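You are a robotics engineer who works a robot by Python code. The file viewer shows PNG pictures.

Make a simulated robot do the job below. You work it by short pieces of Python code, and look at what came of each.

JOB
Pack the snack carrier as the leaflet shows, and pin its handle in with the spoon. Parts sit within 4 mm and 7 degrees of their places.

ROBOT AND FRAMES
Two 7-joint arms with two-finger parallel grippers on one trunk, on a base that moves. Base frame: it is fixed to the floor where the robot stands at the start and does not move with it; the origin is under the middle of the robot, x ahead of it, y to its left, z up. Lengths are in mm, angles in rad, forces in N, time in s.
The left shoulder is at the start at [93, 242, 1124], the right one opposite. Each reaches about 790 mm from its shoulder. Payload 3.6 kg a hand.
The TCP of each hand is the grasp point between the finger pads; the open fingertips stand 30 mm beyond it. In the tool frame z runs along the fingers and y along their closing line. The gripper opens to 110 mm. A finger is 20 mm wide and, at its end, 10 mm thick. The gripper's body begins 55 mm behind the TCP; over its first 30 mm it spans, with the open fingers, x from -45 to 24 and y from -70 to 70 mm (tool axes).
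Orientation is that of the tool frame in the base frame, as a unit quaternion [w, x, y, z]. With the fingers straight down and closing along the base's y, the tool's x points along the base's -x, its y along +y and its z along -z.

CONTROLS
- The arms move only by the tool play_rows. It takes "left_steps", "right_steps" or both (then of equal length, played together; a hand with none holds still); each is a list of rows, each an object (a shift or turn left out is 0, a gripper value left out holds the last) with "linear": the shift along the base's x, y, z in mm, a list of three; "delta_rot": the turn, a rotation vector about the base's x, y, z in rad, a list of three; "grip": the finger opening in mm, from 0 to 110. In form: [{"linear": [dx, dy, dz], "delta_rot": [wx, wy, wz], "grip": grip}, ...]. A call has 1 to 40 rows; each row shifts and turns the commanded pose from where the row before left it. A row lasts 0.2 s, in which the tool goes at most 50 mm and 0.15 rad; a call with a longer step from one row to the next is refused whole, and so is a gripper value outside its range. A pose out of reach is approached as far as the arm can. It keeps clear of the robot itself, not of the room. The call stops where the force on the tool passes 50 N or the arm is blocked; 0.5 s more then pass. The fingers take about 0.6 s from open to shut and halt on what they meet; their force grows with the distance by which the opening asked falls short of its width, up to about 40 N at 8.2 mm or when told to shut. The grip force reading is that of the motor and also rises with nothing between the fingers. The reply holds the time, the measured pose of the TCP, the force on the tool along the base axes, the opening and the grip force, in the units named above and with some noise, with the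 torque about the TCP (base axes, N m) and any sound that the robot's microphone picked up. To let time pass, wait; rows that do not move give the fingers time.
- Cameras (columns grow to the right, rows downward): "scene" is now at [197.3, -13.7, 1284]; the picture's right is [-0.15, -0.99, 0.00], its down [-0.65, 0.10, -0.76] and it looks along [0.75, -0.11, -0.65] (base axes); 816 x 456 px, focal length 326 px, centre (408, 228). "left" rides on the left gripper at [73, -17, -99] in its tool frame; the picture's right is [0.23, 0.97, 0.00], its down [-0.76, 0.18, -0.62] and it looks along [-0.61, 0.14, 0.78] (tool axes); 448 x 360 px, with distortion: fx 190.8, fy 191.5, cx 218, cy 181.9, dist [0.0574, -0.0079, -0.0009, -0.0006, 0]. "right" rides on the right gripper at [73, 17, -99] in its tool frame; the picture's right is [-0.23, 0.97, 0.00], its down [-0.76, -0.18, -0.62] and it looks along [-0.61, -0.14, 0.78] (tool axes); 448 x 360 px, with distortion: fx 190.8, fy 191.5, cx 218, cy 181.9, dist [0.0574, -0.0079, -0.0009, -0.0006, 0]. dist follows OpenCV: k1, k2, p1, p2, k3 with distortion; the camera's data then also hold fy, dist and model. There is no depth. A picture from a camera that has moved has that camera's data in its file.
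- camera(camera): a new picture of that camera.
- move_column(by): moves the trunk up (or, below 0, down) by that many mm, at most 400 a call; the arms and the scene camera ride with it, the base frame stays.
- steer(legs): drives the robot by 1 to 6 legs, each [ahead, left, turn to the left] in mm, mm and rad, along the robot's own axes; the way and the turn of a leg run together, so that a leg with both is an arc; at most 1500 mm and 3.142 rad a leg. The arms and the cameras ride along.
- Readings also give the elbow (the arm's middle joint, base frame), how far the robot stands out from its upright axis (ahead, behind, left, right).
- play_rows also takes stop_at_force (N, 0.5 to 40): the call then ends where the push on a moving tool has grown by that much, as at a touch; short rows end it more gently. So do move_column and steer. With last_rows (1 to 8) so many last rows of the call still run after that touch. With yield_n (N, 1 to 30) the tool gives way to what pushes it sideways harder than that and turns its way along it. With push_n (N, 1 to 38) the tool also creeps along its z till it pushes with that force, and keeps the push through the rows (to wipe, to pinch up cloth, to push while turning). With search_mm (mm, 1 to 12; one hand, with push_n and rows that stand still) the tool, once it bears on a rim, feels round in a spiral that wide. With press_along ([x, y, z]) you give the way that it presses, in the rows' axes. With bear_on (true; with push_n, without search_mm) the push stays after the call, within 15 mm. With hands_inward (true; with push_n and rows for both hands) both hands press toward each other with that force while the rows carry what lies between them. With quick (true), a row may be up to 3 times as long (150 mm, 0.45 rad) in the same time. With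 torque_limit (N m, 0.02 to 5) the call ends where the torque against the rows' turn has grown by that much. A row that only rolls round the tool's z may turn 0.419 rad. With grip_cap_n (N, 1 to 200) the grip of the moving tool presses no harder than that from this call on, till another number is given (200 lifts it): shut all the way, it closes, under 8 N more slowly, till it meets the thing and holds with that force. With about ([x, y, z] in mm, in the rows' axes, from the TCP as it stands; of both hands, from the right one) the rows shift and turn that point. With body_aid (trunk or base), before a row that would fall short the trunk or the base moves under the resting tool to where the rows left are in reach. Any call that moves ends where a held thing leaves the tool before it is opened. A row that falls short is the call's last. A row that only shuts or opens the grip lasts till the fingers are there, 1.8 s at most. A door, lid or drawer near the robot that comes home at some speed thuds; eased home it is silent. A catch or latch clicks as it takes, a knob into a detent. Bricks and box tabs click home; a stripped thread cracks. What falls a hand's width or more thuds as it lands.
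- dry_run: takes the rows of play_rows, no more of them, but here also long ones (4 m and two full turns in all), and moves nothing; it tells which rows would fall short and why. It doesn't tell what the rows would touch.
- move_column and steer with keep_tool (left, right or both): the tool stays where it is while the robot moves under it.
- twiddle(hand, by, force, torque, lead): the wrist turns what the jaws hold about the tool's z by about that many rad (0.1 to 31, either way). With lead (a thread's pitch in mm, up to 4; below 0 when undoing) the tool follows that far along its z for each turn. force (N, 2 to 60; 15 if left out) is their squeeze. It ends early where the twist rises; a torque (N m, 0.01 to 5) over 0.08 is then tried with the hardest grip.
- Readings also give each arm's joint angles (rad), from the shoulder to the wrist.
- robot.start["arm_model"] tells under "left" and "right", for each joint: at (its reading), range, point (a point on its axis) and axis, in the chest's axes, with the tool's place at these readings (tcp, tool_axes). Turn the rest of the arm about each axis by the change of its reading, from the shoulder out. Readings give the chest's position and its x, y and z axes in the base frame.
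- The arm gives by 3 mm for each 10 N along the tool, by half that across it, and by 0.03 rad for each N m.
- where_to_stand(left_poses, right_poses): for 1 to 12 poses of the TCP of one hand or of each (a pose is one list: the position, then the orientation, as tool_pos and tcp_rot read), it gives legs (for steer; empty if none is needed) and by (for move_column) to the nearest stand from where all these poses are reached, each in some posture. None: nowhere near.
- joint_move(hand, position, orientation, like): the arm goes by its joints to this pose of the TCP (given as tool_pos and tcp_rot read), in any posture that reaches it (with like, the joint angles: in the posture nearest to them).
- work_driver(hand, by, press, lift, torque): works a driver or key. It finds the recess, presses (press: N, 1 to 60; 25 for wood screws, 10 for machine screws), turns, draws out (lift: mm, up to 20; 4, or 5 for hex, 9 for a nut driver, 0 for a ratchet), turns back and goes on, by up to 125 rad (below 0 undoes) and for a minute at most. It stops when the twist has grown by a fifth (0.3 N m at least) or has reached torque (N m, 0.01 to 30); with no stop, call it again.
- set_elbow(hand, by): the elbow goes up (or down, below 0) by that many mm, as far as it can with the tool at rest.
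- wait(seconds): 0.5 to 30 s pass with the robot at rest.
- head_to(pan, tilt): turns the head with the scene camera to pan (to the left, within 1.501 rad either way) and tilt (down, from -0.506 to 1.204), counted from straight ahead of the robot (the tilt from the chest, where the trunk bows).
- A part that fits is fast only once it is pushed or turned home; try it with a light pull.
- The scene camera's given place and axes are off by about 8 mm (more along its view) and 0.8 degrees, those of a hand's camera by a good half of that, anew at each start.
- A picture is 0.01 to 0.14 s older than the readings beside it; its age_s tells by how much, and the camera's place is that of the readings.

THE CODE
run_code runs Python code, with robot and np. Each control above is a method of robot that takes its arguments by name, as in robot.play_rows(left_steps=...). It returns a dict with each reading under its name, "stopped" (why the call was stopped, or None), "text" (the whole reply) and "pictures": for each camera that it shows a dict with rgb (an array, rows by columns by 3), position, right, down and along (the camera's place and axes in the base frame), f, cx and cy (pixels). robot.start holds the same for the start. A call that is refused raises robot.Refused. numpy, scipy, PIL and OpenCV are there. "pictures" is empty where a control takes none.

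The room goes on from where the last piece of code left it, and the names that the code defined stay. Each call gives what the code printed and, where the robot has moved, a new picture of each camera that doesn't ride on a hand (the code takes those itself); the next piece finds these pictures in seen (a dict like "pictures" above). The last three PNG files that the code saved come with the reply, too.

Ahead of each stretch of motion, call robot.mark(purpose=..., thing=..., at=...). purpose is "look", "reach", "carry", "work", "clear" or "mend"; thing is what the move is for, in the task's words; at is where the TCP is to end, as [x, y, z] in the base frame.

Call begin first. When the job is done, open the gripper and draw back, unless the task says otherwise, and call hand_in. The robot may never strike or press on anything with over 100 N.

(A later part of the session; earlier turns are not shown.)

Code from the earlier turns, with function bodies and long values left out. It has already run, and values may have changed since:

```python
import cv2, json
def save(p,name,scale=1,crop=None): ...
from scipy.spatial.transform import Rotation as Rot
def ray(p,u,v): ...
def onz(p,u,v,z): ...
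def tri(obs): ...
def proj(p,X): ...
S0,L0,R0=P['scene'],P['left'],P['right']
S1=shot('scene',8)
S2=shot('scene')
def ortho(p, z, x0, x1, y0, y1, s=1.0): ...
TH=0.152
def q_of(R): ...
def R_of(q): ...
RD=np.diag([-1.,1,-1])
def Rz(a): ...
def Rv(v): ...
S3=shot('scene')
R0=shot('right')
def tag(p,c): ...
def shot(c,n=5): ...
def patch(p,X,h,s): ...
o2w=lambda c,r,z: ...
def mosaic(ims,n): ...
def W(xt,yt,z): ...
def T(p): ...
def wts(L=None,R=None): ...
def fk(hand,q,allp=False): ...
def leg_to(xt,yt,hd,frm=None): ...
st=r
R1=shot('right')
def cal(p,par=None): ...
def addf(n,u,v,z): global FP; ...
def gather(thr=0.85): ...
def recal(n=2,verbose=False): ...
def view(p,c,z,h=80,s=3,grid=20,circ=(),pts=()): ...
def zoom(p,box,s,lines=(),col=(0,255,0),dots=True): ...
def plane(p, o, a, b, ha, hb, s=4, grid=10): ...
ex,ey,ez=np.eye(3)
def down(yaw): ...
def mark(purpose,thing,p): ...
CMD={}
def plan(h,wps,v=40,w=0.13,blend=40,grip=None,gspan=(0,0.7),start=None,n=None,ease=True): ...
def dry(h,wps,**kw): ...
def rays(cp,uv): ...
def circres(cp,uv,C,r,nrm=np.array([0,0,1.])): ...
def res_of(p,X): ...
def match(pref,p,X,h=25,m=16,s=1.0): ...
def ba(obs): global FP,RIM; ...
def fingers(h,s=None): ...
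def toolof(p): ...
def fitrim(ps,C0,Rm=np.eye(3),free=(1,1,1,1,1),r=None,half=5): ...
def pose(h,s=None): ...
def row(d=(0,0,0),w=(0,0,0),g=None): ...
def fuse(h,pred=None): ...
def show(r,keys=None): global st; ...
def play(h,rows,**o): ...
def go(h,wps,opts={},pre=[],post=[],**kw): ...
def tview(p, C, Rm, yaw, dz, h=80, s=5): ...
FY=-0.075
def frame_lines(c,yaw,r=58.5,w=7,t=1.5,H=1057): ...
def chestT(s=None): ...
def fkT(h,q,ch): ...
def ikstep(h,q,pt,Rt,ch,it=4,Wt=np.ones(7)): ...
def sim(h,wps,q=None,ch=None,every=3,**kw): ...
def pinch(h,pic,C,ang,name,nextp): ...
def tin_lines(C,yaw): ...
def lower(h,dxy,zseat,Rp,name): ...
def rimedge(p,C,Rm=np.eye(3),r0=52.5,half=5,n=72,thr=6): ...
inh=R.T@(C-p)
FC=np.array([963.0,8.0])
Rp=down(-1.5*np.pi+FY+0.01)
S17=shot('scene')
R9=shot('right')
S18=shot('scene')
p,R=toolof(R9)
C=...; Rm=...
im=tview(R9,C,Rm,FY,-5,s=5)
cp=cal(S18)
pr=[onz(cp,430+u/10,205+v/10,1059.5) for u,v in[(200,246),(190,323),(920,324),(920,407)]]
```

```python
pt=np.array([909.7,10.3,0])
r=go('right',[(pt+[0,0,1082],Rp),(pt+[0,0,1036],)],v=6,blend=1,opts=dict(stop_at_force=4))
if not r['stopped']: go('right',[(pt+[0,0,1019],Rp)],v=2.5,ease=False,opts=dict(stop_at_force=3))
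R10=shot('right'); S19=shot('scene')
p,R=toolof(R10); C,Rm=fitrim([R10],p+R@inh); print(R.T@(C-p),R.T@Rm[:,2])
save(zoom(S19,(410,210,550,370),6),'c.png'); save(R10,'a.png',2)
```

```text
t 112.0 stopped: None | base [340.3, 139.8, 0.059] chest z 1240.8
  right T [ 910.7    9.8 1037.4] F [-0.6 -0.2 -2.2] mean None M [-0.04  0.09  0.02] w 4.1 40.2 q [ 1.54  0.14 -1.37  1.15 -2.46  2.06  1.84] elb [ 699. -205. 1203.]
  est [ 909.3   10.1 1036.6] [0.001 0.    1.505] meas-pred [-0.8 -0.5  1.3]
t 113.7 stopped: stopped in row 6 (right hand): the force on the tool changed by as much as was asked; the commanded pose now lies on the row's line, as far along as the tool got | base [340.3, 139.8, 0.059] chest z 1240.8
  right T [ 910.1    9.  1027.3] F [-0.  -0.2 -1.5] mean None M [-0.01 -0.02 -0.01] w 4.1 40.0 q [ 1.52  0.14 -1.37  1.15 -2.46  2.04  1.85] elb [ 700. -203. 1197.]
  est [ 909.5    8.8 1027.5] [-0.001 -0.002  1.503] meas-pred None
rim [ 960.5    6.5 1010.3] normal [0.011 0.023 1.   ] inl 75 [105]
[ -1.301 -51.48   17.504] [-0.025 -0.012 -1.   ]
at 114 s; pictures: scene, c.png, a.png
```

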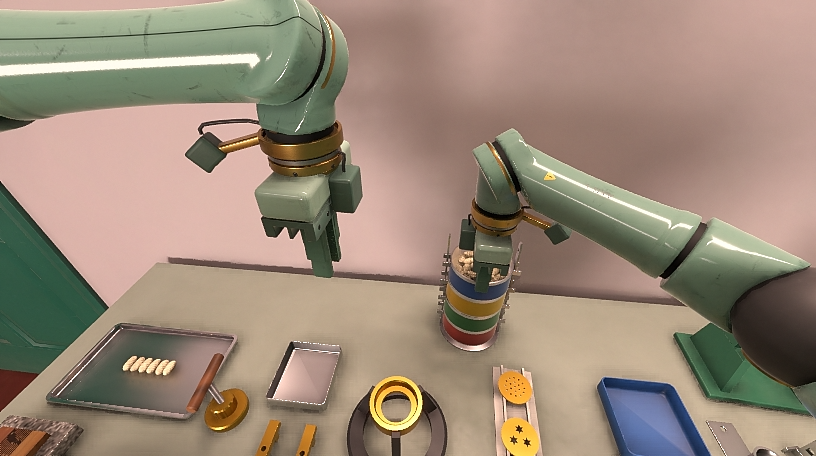

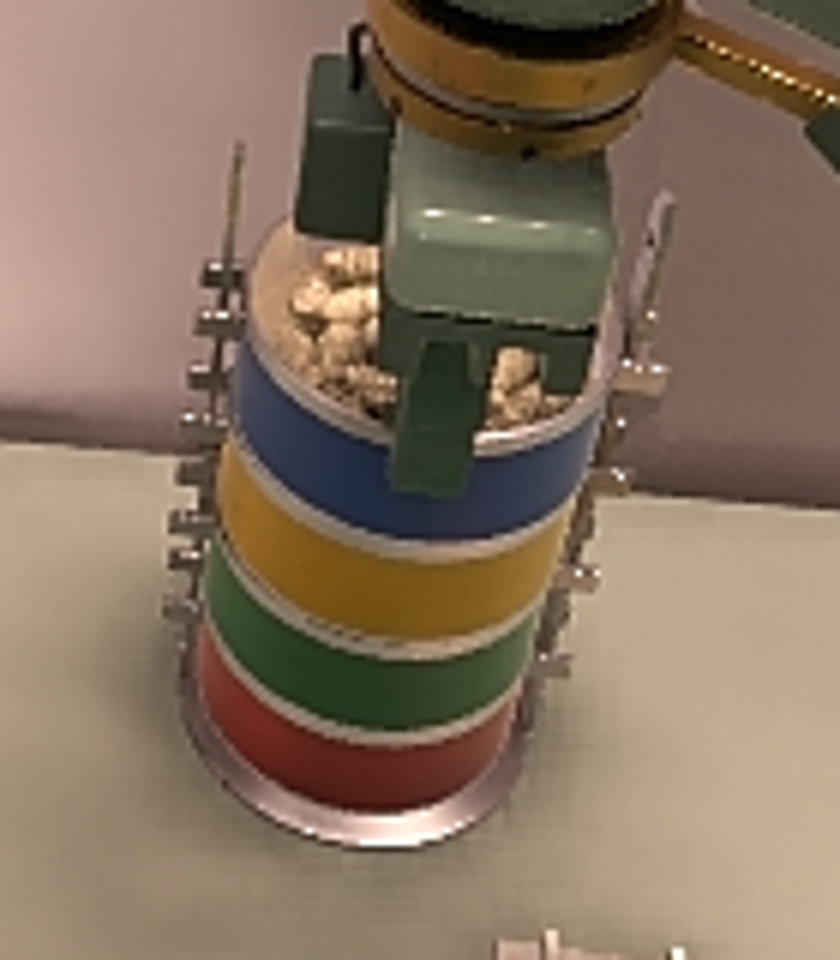

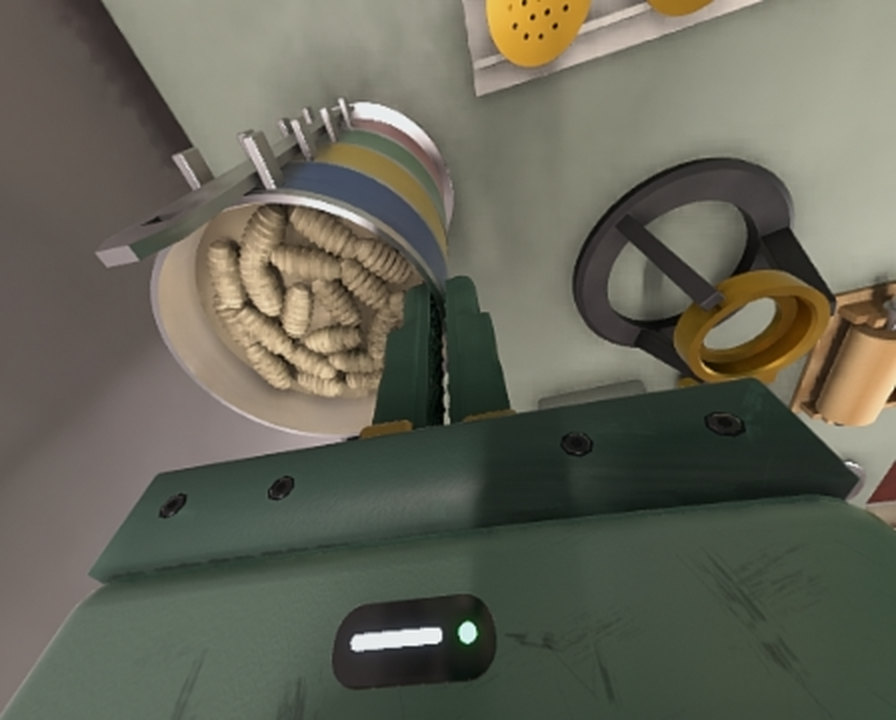

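```python
p0,_=CMD['right']
mark('clear','blue tin',(800,-170,1150))
go('right',[(p0+[0,0,42],),((865,-5,1110),),((800,-170,1150),down(np.pi/2))],pre=[row(g=16),row()])
R11=shot('right'); S20=shot('scene'); L12=shot('left')
print('lid knob',tri([(cal(S3),718.5,119.5),(cal(S0),745.5,201.5),(cal(R0),21,236)]))
save(mosaic([view(p,(545,-965),824,h=120,s=2) for p in(S0,S3,R0)]+[view(p,(785,-540),820,h=120,s=2) for p in(S2,R1,S3)],3),'a.png')
save(zoom(R1,(0,110,120,200),9),'b.png')
ax=Rz(FY)@ex; ay=Rz(FY)@ey; F0=np.array([*FC,0])
save(mosaic([plane(R11,F0-ay*60+ez*1030,ax,ez,25,35,7),plane(R11,F0+ay*57+ez*1030,ax,ez,25,35,7),plane(L12,F0+ay*60+ez*1030,ax,ez,25,35,7),plane(L12,F0-ay*57+ez*1030,ax,ez,25,35,7),plane(R10,F0-ay*60+ez*1030,ax,ez,25,35,7),zoom(S20,(430,225,535,360),3.3)],3),'c.png')
```

```text
t 116.7 stopped: None | base [340.3, 139.9, 0.059] chest z 1240.8
  right T [ 798.4 -172.1 1151.3] F [ 0.8  0.7 -0.9] mean None M [-0.01  0.03 -0.01] w 16.1 0.0 q [ 1.76  0.81 -1.35  1.82 -2.27  2.3   1.67] elb [ 605. -388. 1264.]
  est [ 797.9 -172.  1152. ] [0.005 0.003 1.573] meas-pred [-2.1 -2.   2. ]
lid knob (array([ 549.174, -968.121,  840.864]), [2.1, 2.8, 2.3])
at 117 s; pictures: scene, a.png, b.png, c.png
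```

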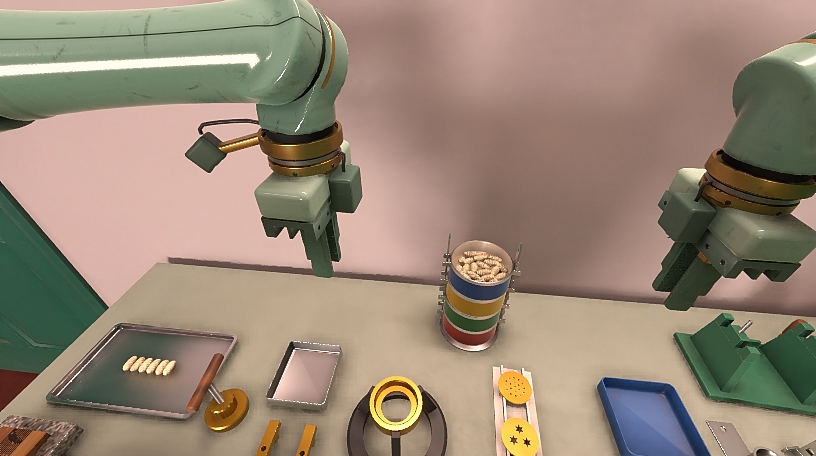

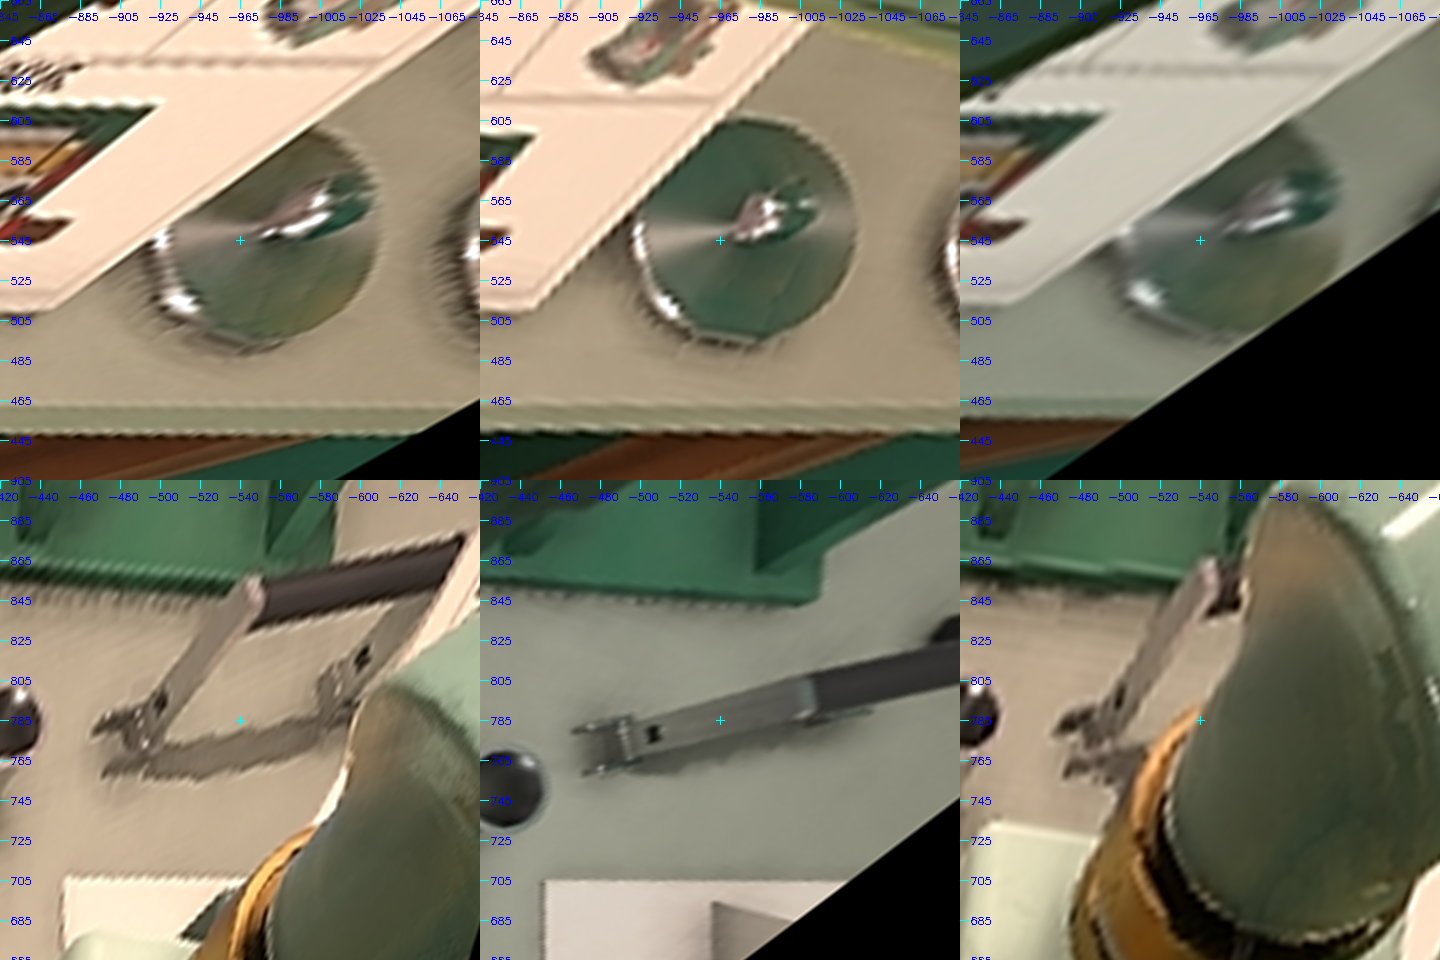

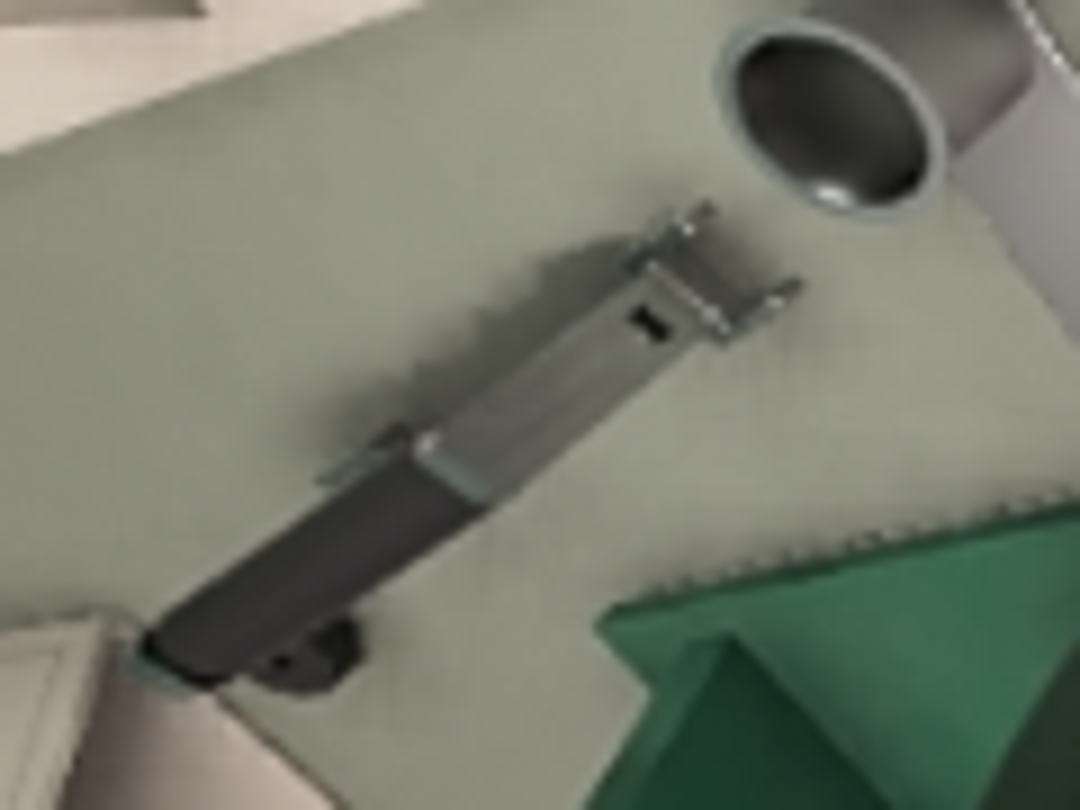

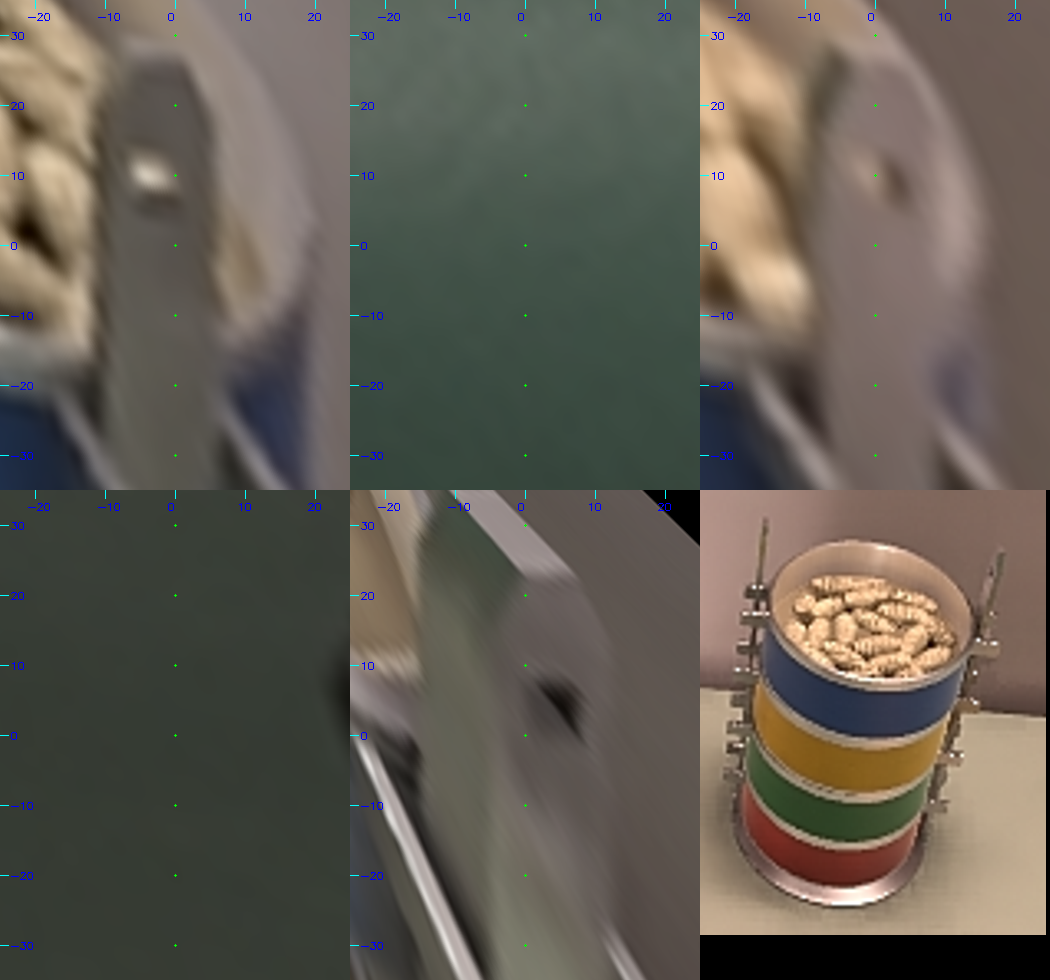

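```python
print('leg top L',tri([(cal(R1),452/9,110+470/9),(cal(S2),680+432/8,310+258/8)]))
print('leg top R',tri([(cal(R1),160/9,110+672/9),(cal(S2),680+815/8,310+315/8)]))
print('hole L',tri([(cal(R1),650/9,110+325/9),(cal(S2),680+292/8,310+342/8)]))
print('wall',[onz(cal(S3),u,v,0) for u,v in[(625,238),(650,293),(606,185)]], [onz(cal(S0),u,v,0) for u,v in[(606,305),(735,440)]])
def chest_at(X,Y,hd,z):
    bow=np.interp(z,[1130,1161,1242,1350,1459],[.207,.176,.107,.05,.011]); R=Rz(hd-TH)
    return np.array([X,Y,z])+R@[4+355*np.sin(bow),0,0],R@Rv([0,bow,0])
print('handle from A')
q=sim('right',[((781,-538,1150),down(np.pi/2+.17)),((781,-538,897),)],every=4)
print('lid at B')
q=sim('right',[((550,-978,1130),down(np.pi/2)),((550,-978,860),)],ch=chest_at(190,-540,TH,1241),every=4)
print('handle, left, at B')
q=sim('left',[((781,-538,1150),down(-np.pi/2+.17)),((781,-538,897),)],ch=chest_at(190,-540,TH,1241),every=4)
```

```text
leg top L (array([ 771.966, -487.915,  901.167]), [0.8, 0.8])
leg top R (array([ 791.568, -576.909,  906.809]), [0.3, 0.3])
hole L (array([ 772.177, -483.573,  844.458]), [0.0, 0.0])
wall [array([  464.28 , -1204.934,     0.   ]), array([  178.534, -1211.908,     0.   ]), array([  773.149, -1224.771,     0.   ])] [array([  811.713, -1221.61 ,     0.   ]), array([  223.777, -1231.445,     0.   ])]
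handle from A
0 [ 798. -185. 1151.] elb [ 605. -387. 1267.] q [ 1.77  0.85 -1.36  1.82 -2.27  2.3   1.64] err 0.0
4 [ 791. -328. 1151.] elb [ 532. -435. 1271.] q [ 1.85  1.12 -1.48  1.69 -2.28  2.27  1.17] err 0.0
8 [ 784. -481. 1150.] elb [ 504. -445. 1275.] q [ 1.95  1.21 -1.62  1.28 -2.35  2.25  0.59] err 0.0
12 [ 781. -538. 1054.] elb [ 506. -447. 1241.] q [ 1.69  1.22 -1.57  1.09 -2.19  1.92  0.56] err 0.0
16 [ 781. -538.  910.] elb [ 524. -435. 1186.] q [ 1.33  1.13 -1.52  0.95 -1.97  1.5   0.69] err 0.0
17 [ 781. -538.  897.] elb [ 528. -432. 1180.] q [ 1.29  1.11 -1.52  0.92 -1.95  1.47  0.69] err 0.0
lid at B
0 [ 646. -776. 1149.] elb [ 476. -998. 1263.] q [ 1.76  0.86 -1.35  1.85 -2.27  2.3   1.67] err 0.0
4 [ 584. -906. 1137.] elb [  361. -1075.  1253.] q [ 1.76  1.3  -1.37  2.03 -2.25  2.29  1.46] err 0.0
8 [ 550. -978. 1056.] elb [  285. -1093.  1238.] q [ 1.62  1.56 -1.48  2.07 -2.19  1.95  1.45] err 0.0
12 [ 550. -978.  902.] elb [  311. -1088.  1213.] q [ 1.36  1.46 -1.71  1.95 -2.18  1.37  1.72] err 0.0
14 [ 550. -978.  860.] elb [  326. -1084.  1200.] q [ 1.28  1.39 -1.75  1.87 -2.18  1.23  1.79] err 0.0
handle, left, at B
0 [ 617. -393. 1170.] elb [ 494. -132. 1344.] q [ 2.11  0.65 -1.7   1.9   2.56 -1.94  0.33] err 0.0
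4 [ 729. -492. 1156.] elb [ 550. -265. 1326.] q [ 1.98  0.2  -1.7   1.22  2.51 -1.97  0.21] err 0.0
8 [ 781. -538. 1061.] elb [ 560. -352. 1259.] q [ 1.76 -0.08 -1.73  0.73  2.33 -1.85 -0.02] err 0.0
12 [ 781. -538.  911.] elb [ 545. -385. 1172.] q [ 1.48 -0.19 -1.79  0.48  2.11 -1.57 -0.26] err 0.0
13 [ 781. -538.  897.] elb [ 539. -398. 1162.] q [ 1.45 -0.23 -1.79  0.38  2.09 -1.55 -0.32] err 0.0
at 117 s; pictures: none, as the robot has not moved
```

```python
mark('reach','lid',(550,-978,862))
l1=leg_to(190,-20,TH); wv=W(190,-20,0); l2=leg_to(190,-540,TH,frm=[wv[0],wv[1],TH]); print(l1,l2)
robot.head_to(pan=-0.62,tilt=0.62)
show(robot.steer(legs=[l1,l2])); fuse('left'); fuse('right')
print(T(np.array([*st['robot x, y, heading'][:2],0])))
S21=shot('scene'); R12=shot('right'); L13=shot('left')
save(S21,'a.png',2); save(mosaic([L13['rgb'],R12['rgb']],2),'b.png',2)
```

```text
[-162.47428689275802, -114.47488727185201, 0.093] [-4.3971012587576925e-15, -520.0000000000001, 0.0]
t 123.0 stopped: None | base [273.0, -495.5, 0.167] chest z 1241.2
  left T [ 608.7 -367.7 1171.4] F [0.9 0.1 0.6] mean None M [ 0.03 -0.    0.  ] w 15.9 0.1 q [ 2.11  0.71 -1.7   1.95  2.56 -1.95  0.32] elb [ 480. -107. 1341.]
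  right T [ 658.6 -748.1 1152.3] F [ 0.6 -0.2 -0.3] mean None M [ 0.02 -0.    0.  ] w 16.1 0.1 q [ 1.77  0.79 -1.36  1.8  -2.28  2.3   1.68] elb [ 498. -973. 1265.]
  est [ 609.3 -367.2 1171.3] [ 0.005  0.001 -1.525] meas-pred None
  est [ 658.5 -748.3 1152.5] [0.007 0.002 1.675] meas-pred None
[ 194.826 -531.123    0.   ]
at 123 s; pictures: scene, a.png, b.png
```

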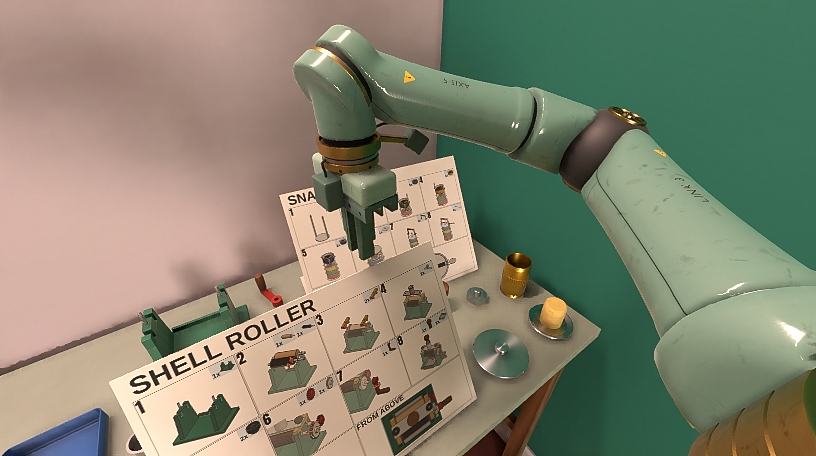

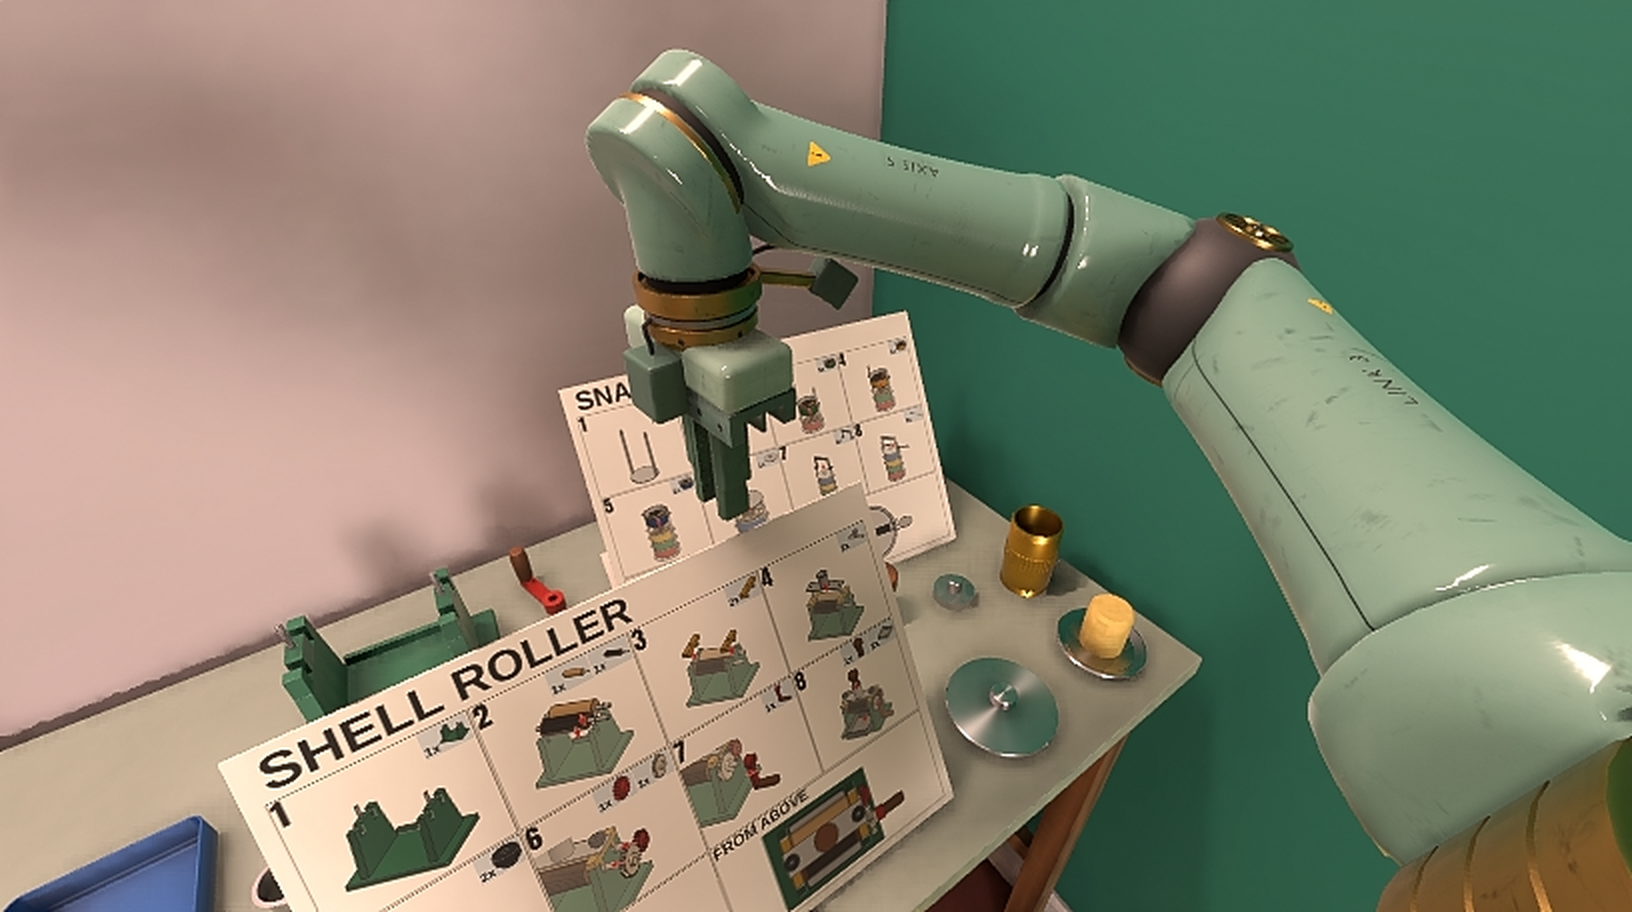

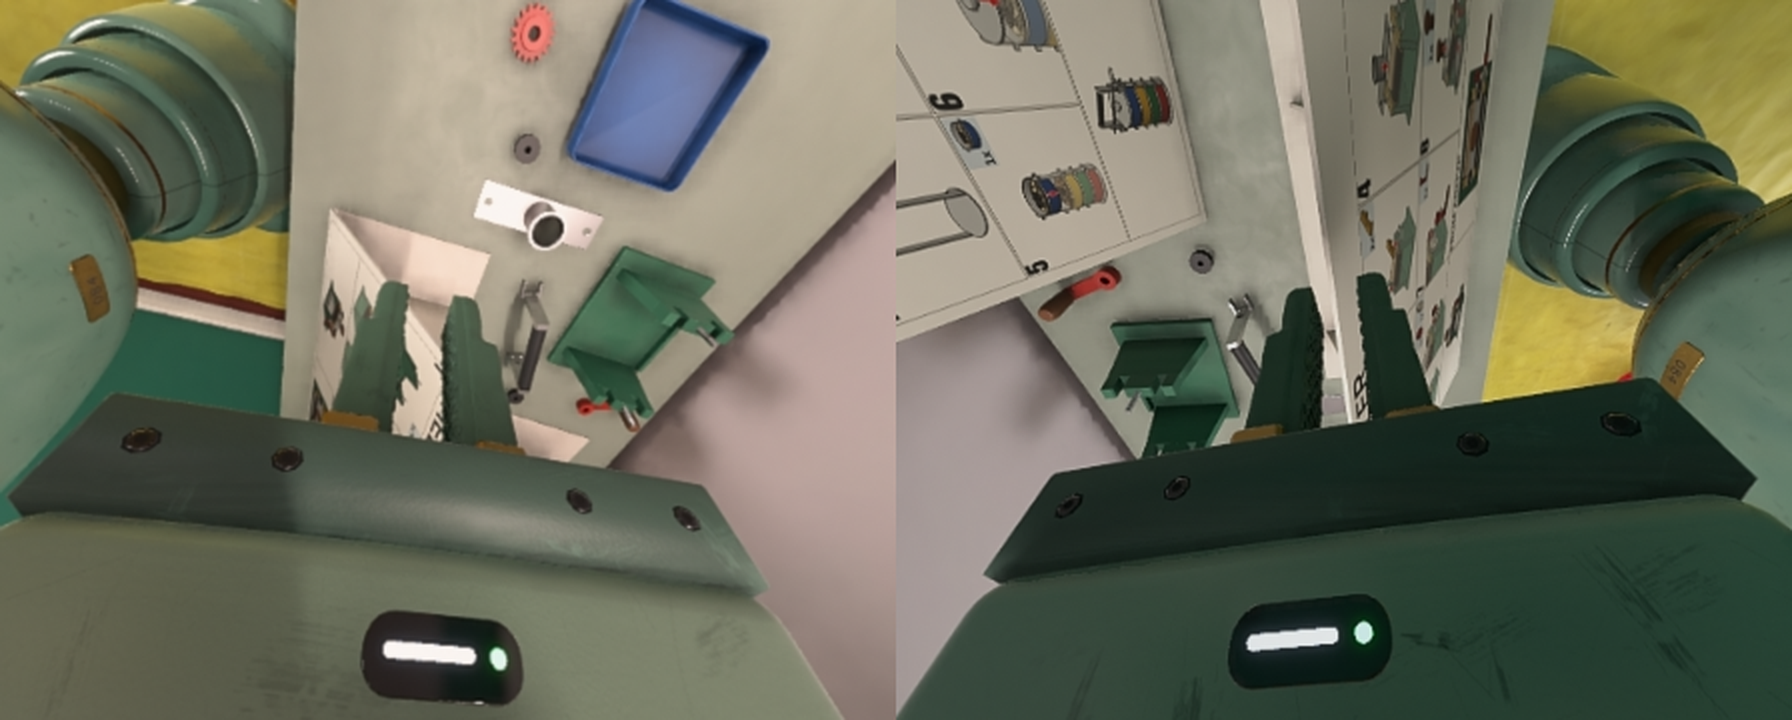

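```python
go('right',[((625,-980,1135),down(np.pi/2))])
R13=shot('right'); S22=shot('scene')
BL=onz(cal(R12),156,111,818); BR=onz(cal(S22),478,269,818); TL=tri([(cal(S0),568,51.5),(cal(S1),372,179.5),(cal(S22),279,195)])[0]
print(BL,BR,TL)
a=(BR-BL)/np.linalg.norm(BR-BL); b=TL-BL; b-=a*(a@b); hb=np.linalg.norm(b)/2; b/=2*hb; LO=(BL+BR)/2+b*hb; LA,LB=a,b
save(plane(R13,LO,a,b,220,155,3,50),'a.png'); save(plane(S22,LO,a,b,220,155,3,50),'b.png'); save(plane(R12,LO,a,b,220,155,3,50),'c.png')
```

```text
t 125.7 stopped: None | base [272.9, -495.0, 0.167] chest z 1241.5
  right T [ 625.5 -977.5 1134.9] F [0.7 0.2 0.5] mean None M [0.   0.01 0.  ] w 16.1 0.2 q [ 1.81  1.33 -1.45  1.75 -2.32  2.27  1.19] elb [  359. -1071.  1254.]
  est [ 625.  -978.9 1135.2] [-0.     0.     1.572] meas-pred [0.  2.3 0.5]
[ 805.142 -695.664  818.   ] [  757.353 -1117.671   818.   ] [ 954.247 -714.303 1085.119]
at 126 s; pictures: scene, a.png, b.png, c.png
```

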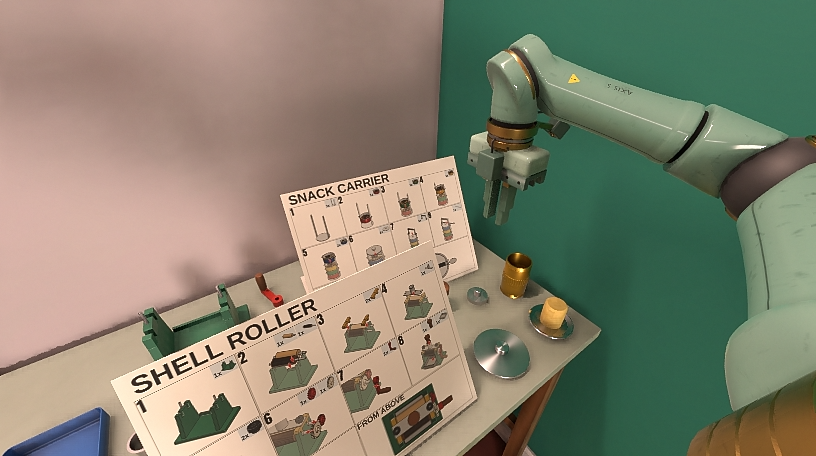

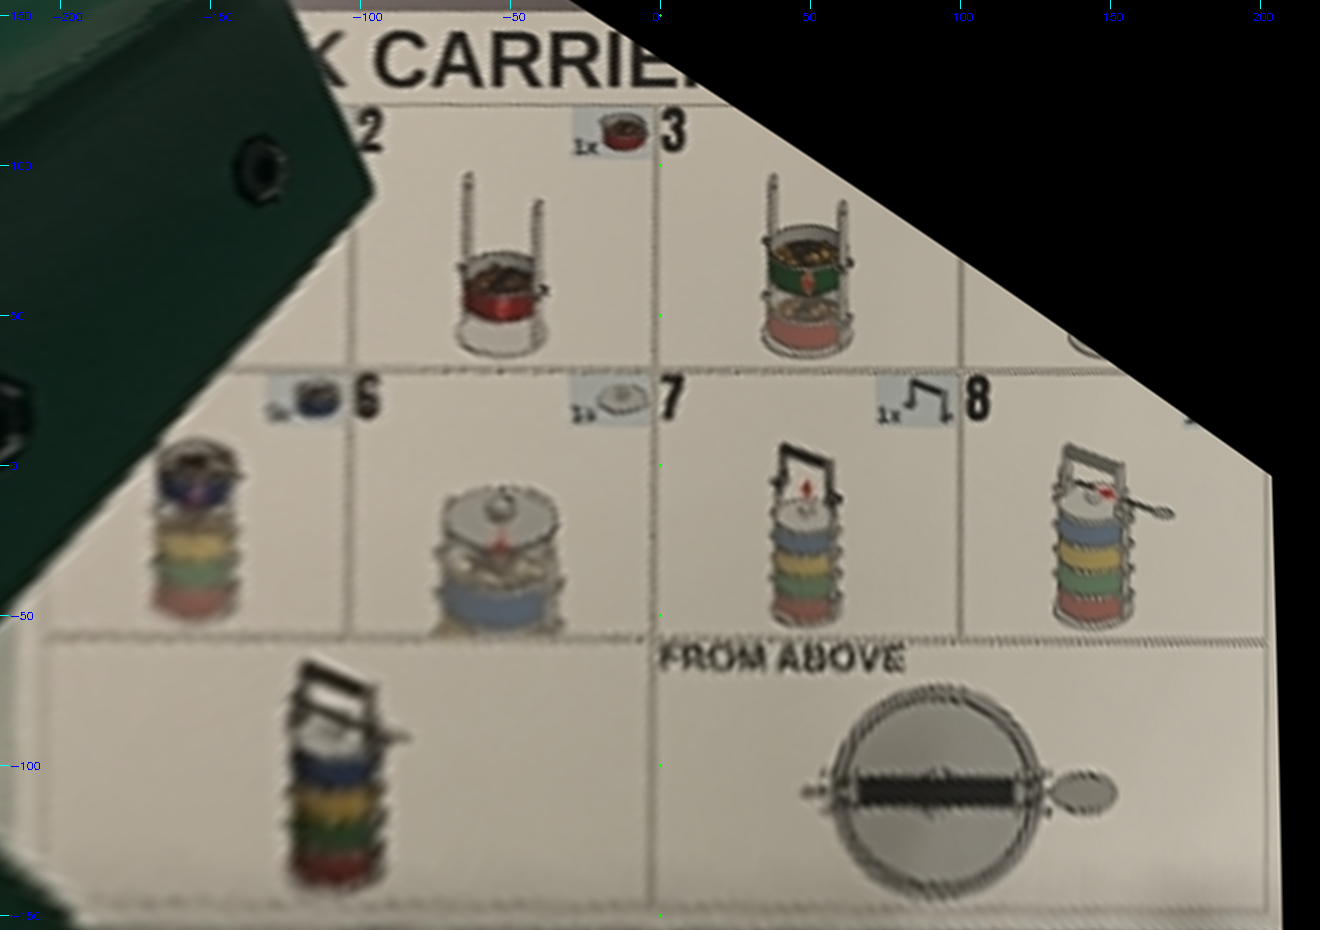

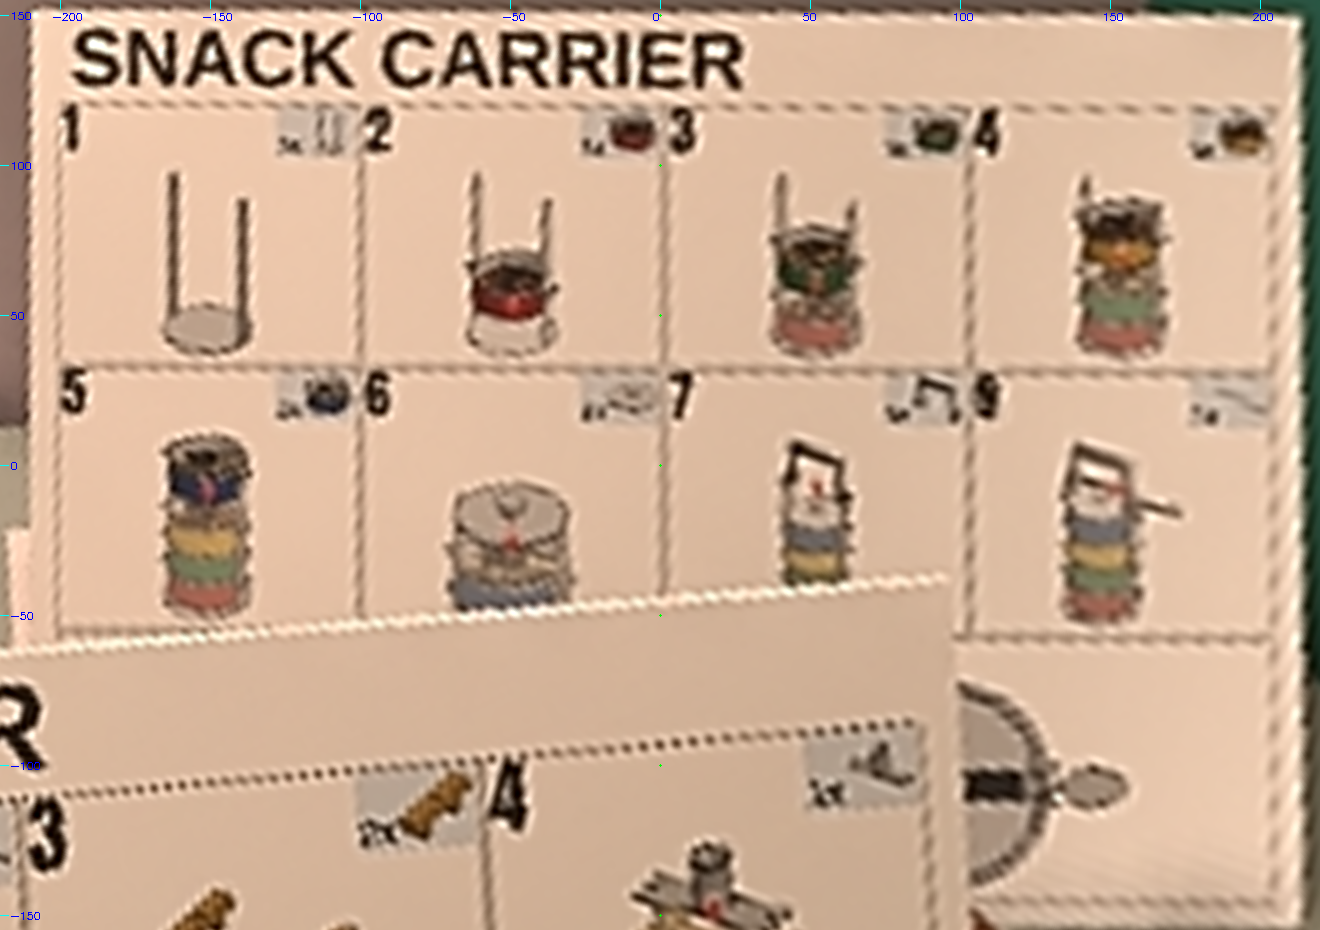

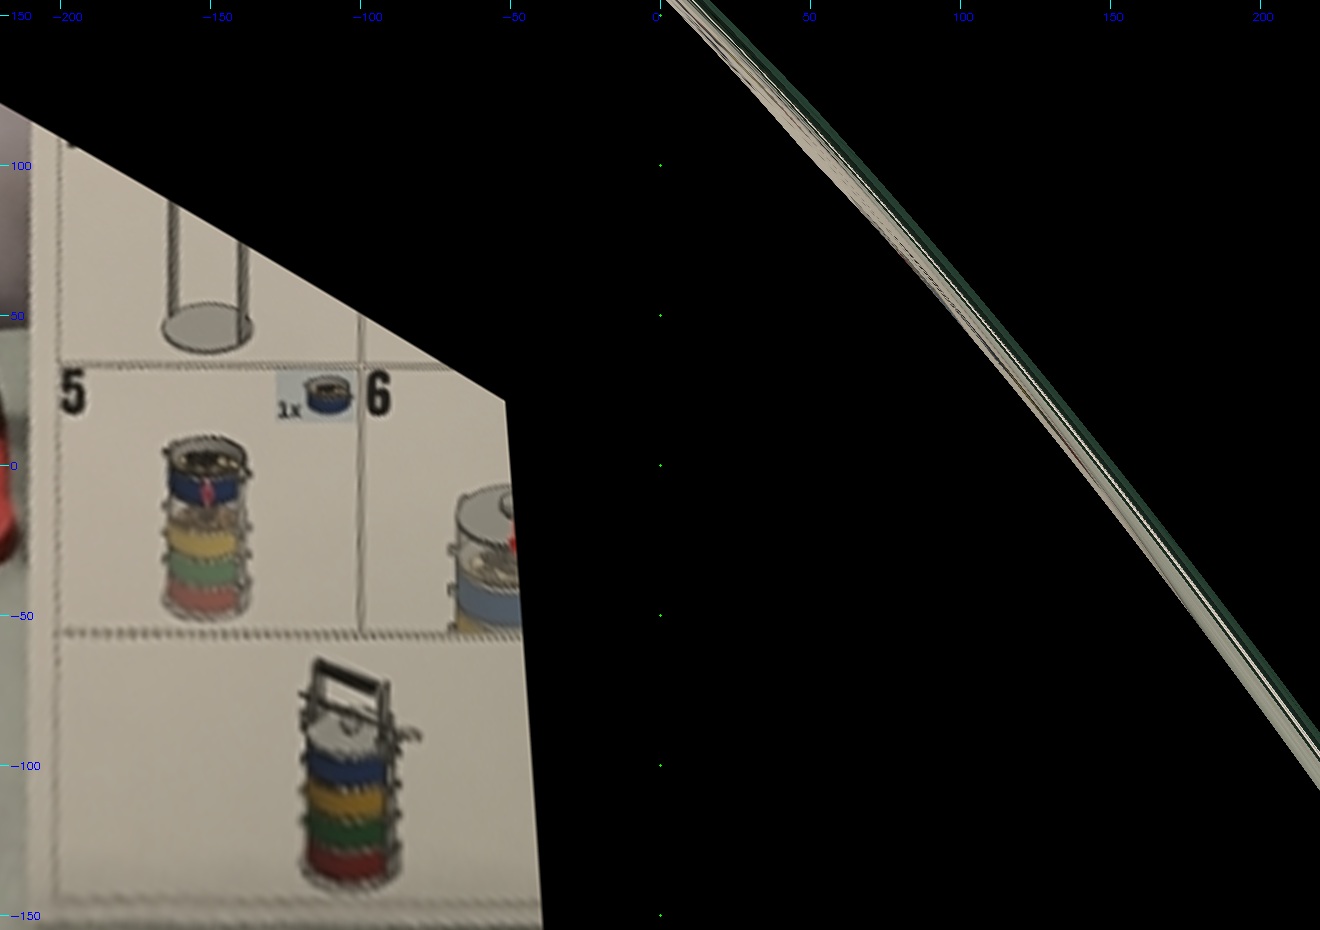

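```python
print('front leaflet TR',tri([(cal(S22),430,240.5),(cal(S0),731,80)]),'BR',onz(cal(S22),477,398,818),'TL',tri([(cal(S22),109.5,381),(cal(S1),362,247),(cal(S2),792.6,334)]))
lc=onz(cal(S22),501,353,826); print(lc)
go('right',[((lc[0]+8,lc[1],975),),((lc[0],lc[1],905),)],grip=50,post=[row()])
R14=shot('right'); S23=shot('scene')
save(mosaic([zoom(R14,(130,60,330,230),4),zoom(S23,(460,300,545,385),8)],2),'a.png')
save(mosaic([view(p,lc,z,h=70,circ=[55,10]) for z in(826,843) for p in(R14,S22,R13)],3),'b.png')
save(plane(R13,LO+LA*100-LB*108,LA,LB,60,42,10,10),'c.png')
```

```text
front leaflet TR (array([ 660.464, -869.306, 1083.788]), [0.7, 0.7]) BR [ 513.09  -872.453  818.   ] TL (array([ 663.267, -451.158, 1085.623]), [0.5, 2.3, 2.0])
[ 547.802 -971.96   826.   ]
t 127.7 stopped: None | base [272.9, -495.0, 0.167] chest z 1241.5
  right T [ 548.2 -969.8  905. ] F [0.1 0.5 0. ] mean None M [0. 0. 0.] w 49.9 0.0 q [ 1.24  1.48 -1.6   1.97 -2.19  1.38  1.73] elb [  308. -1082.  1213.]
  est [ 547.9 -971.5  904.9] [-0.001  0.     1.571] meas-pred [ 0.2  1.3 -0.2]
at 128 s; pictures: scene, a.png, b.png, c.png
```

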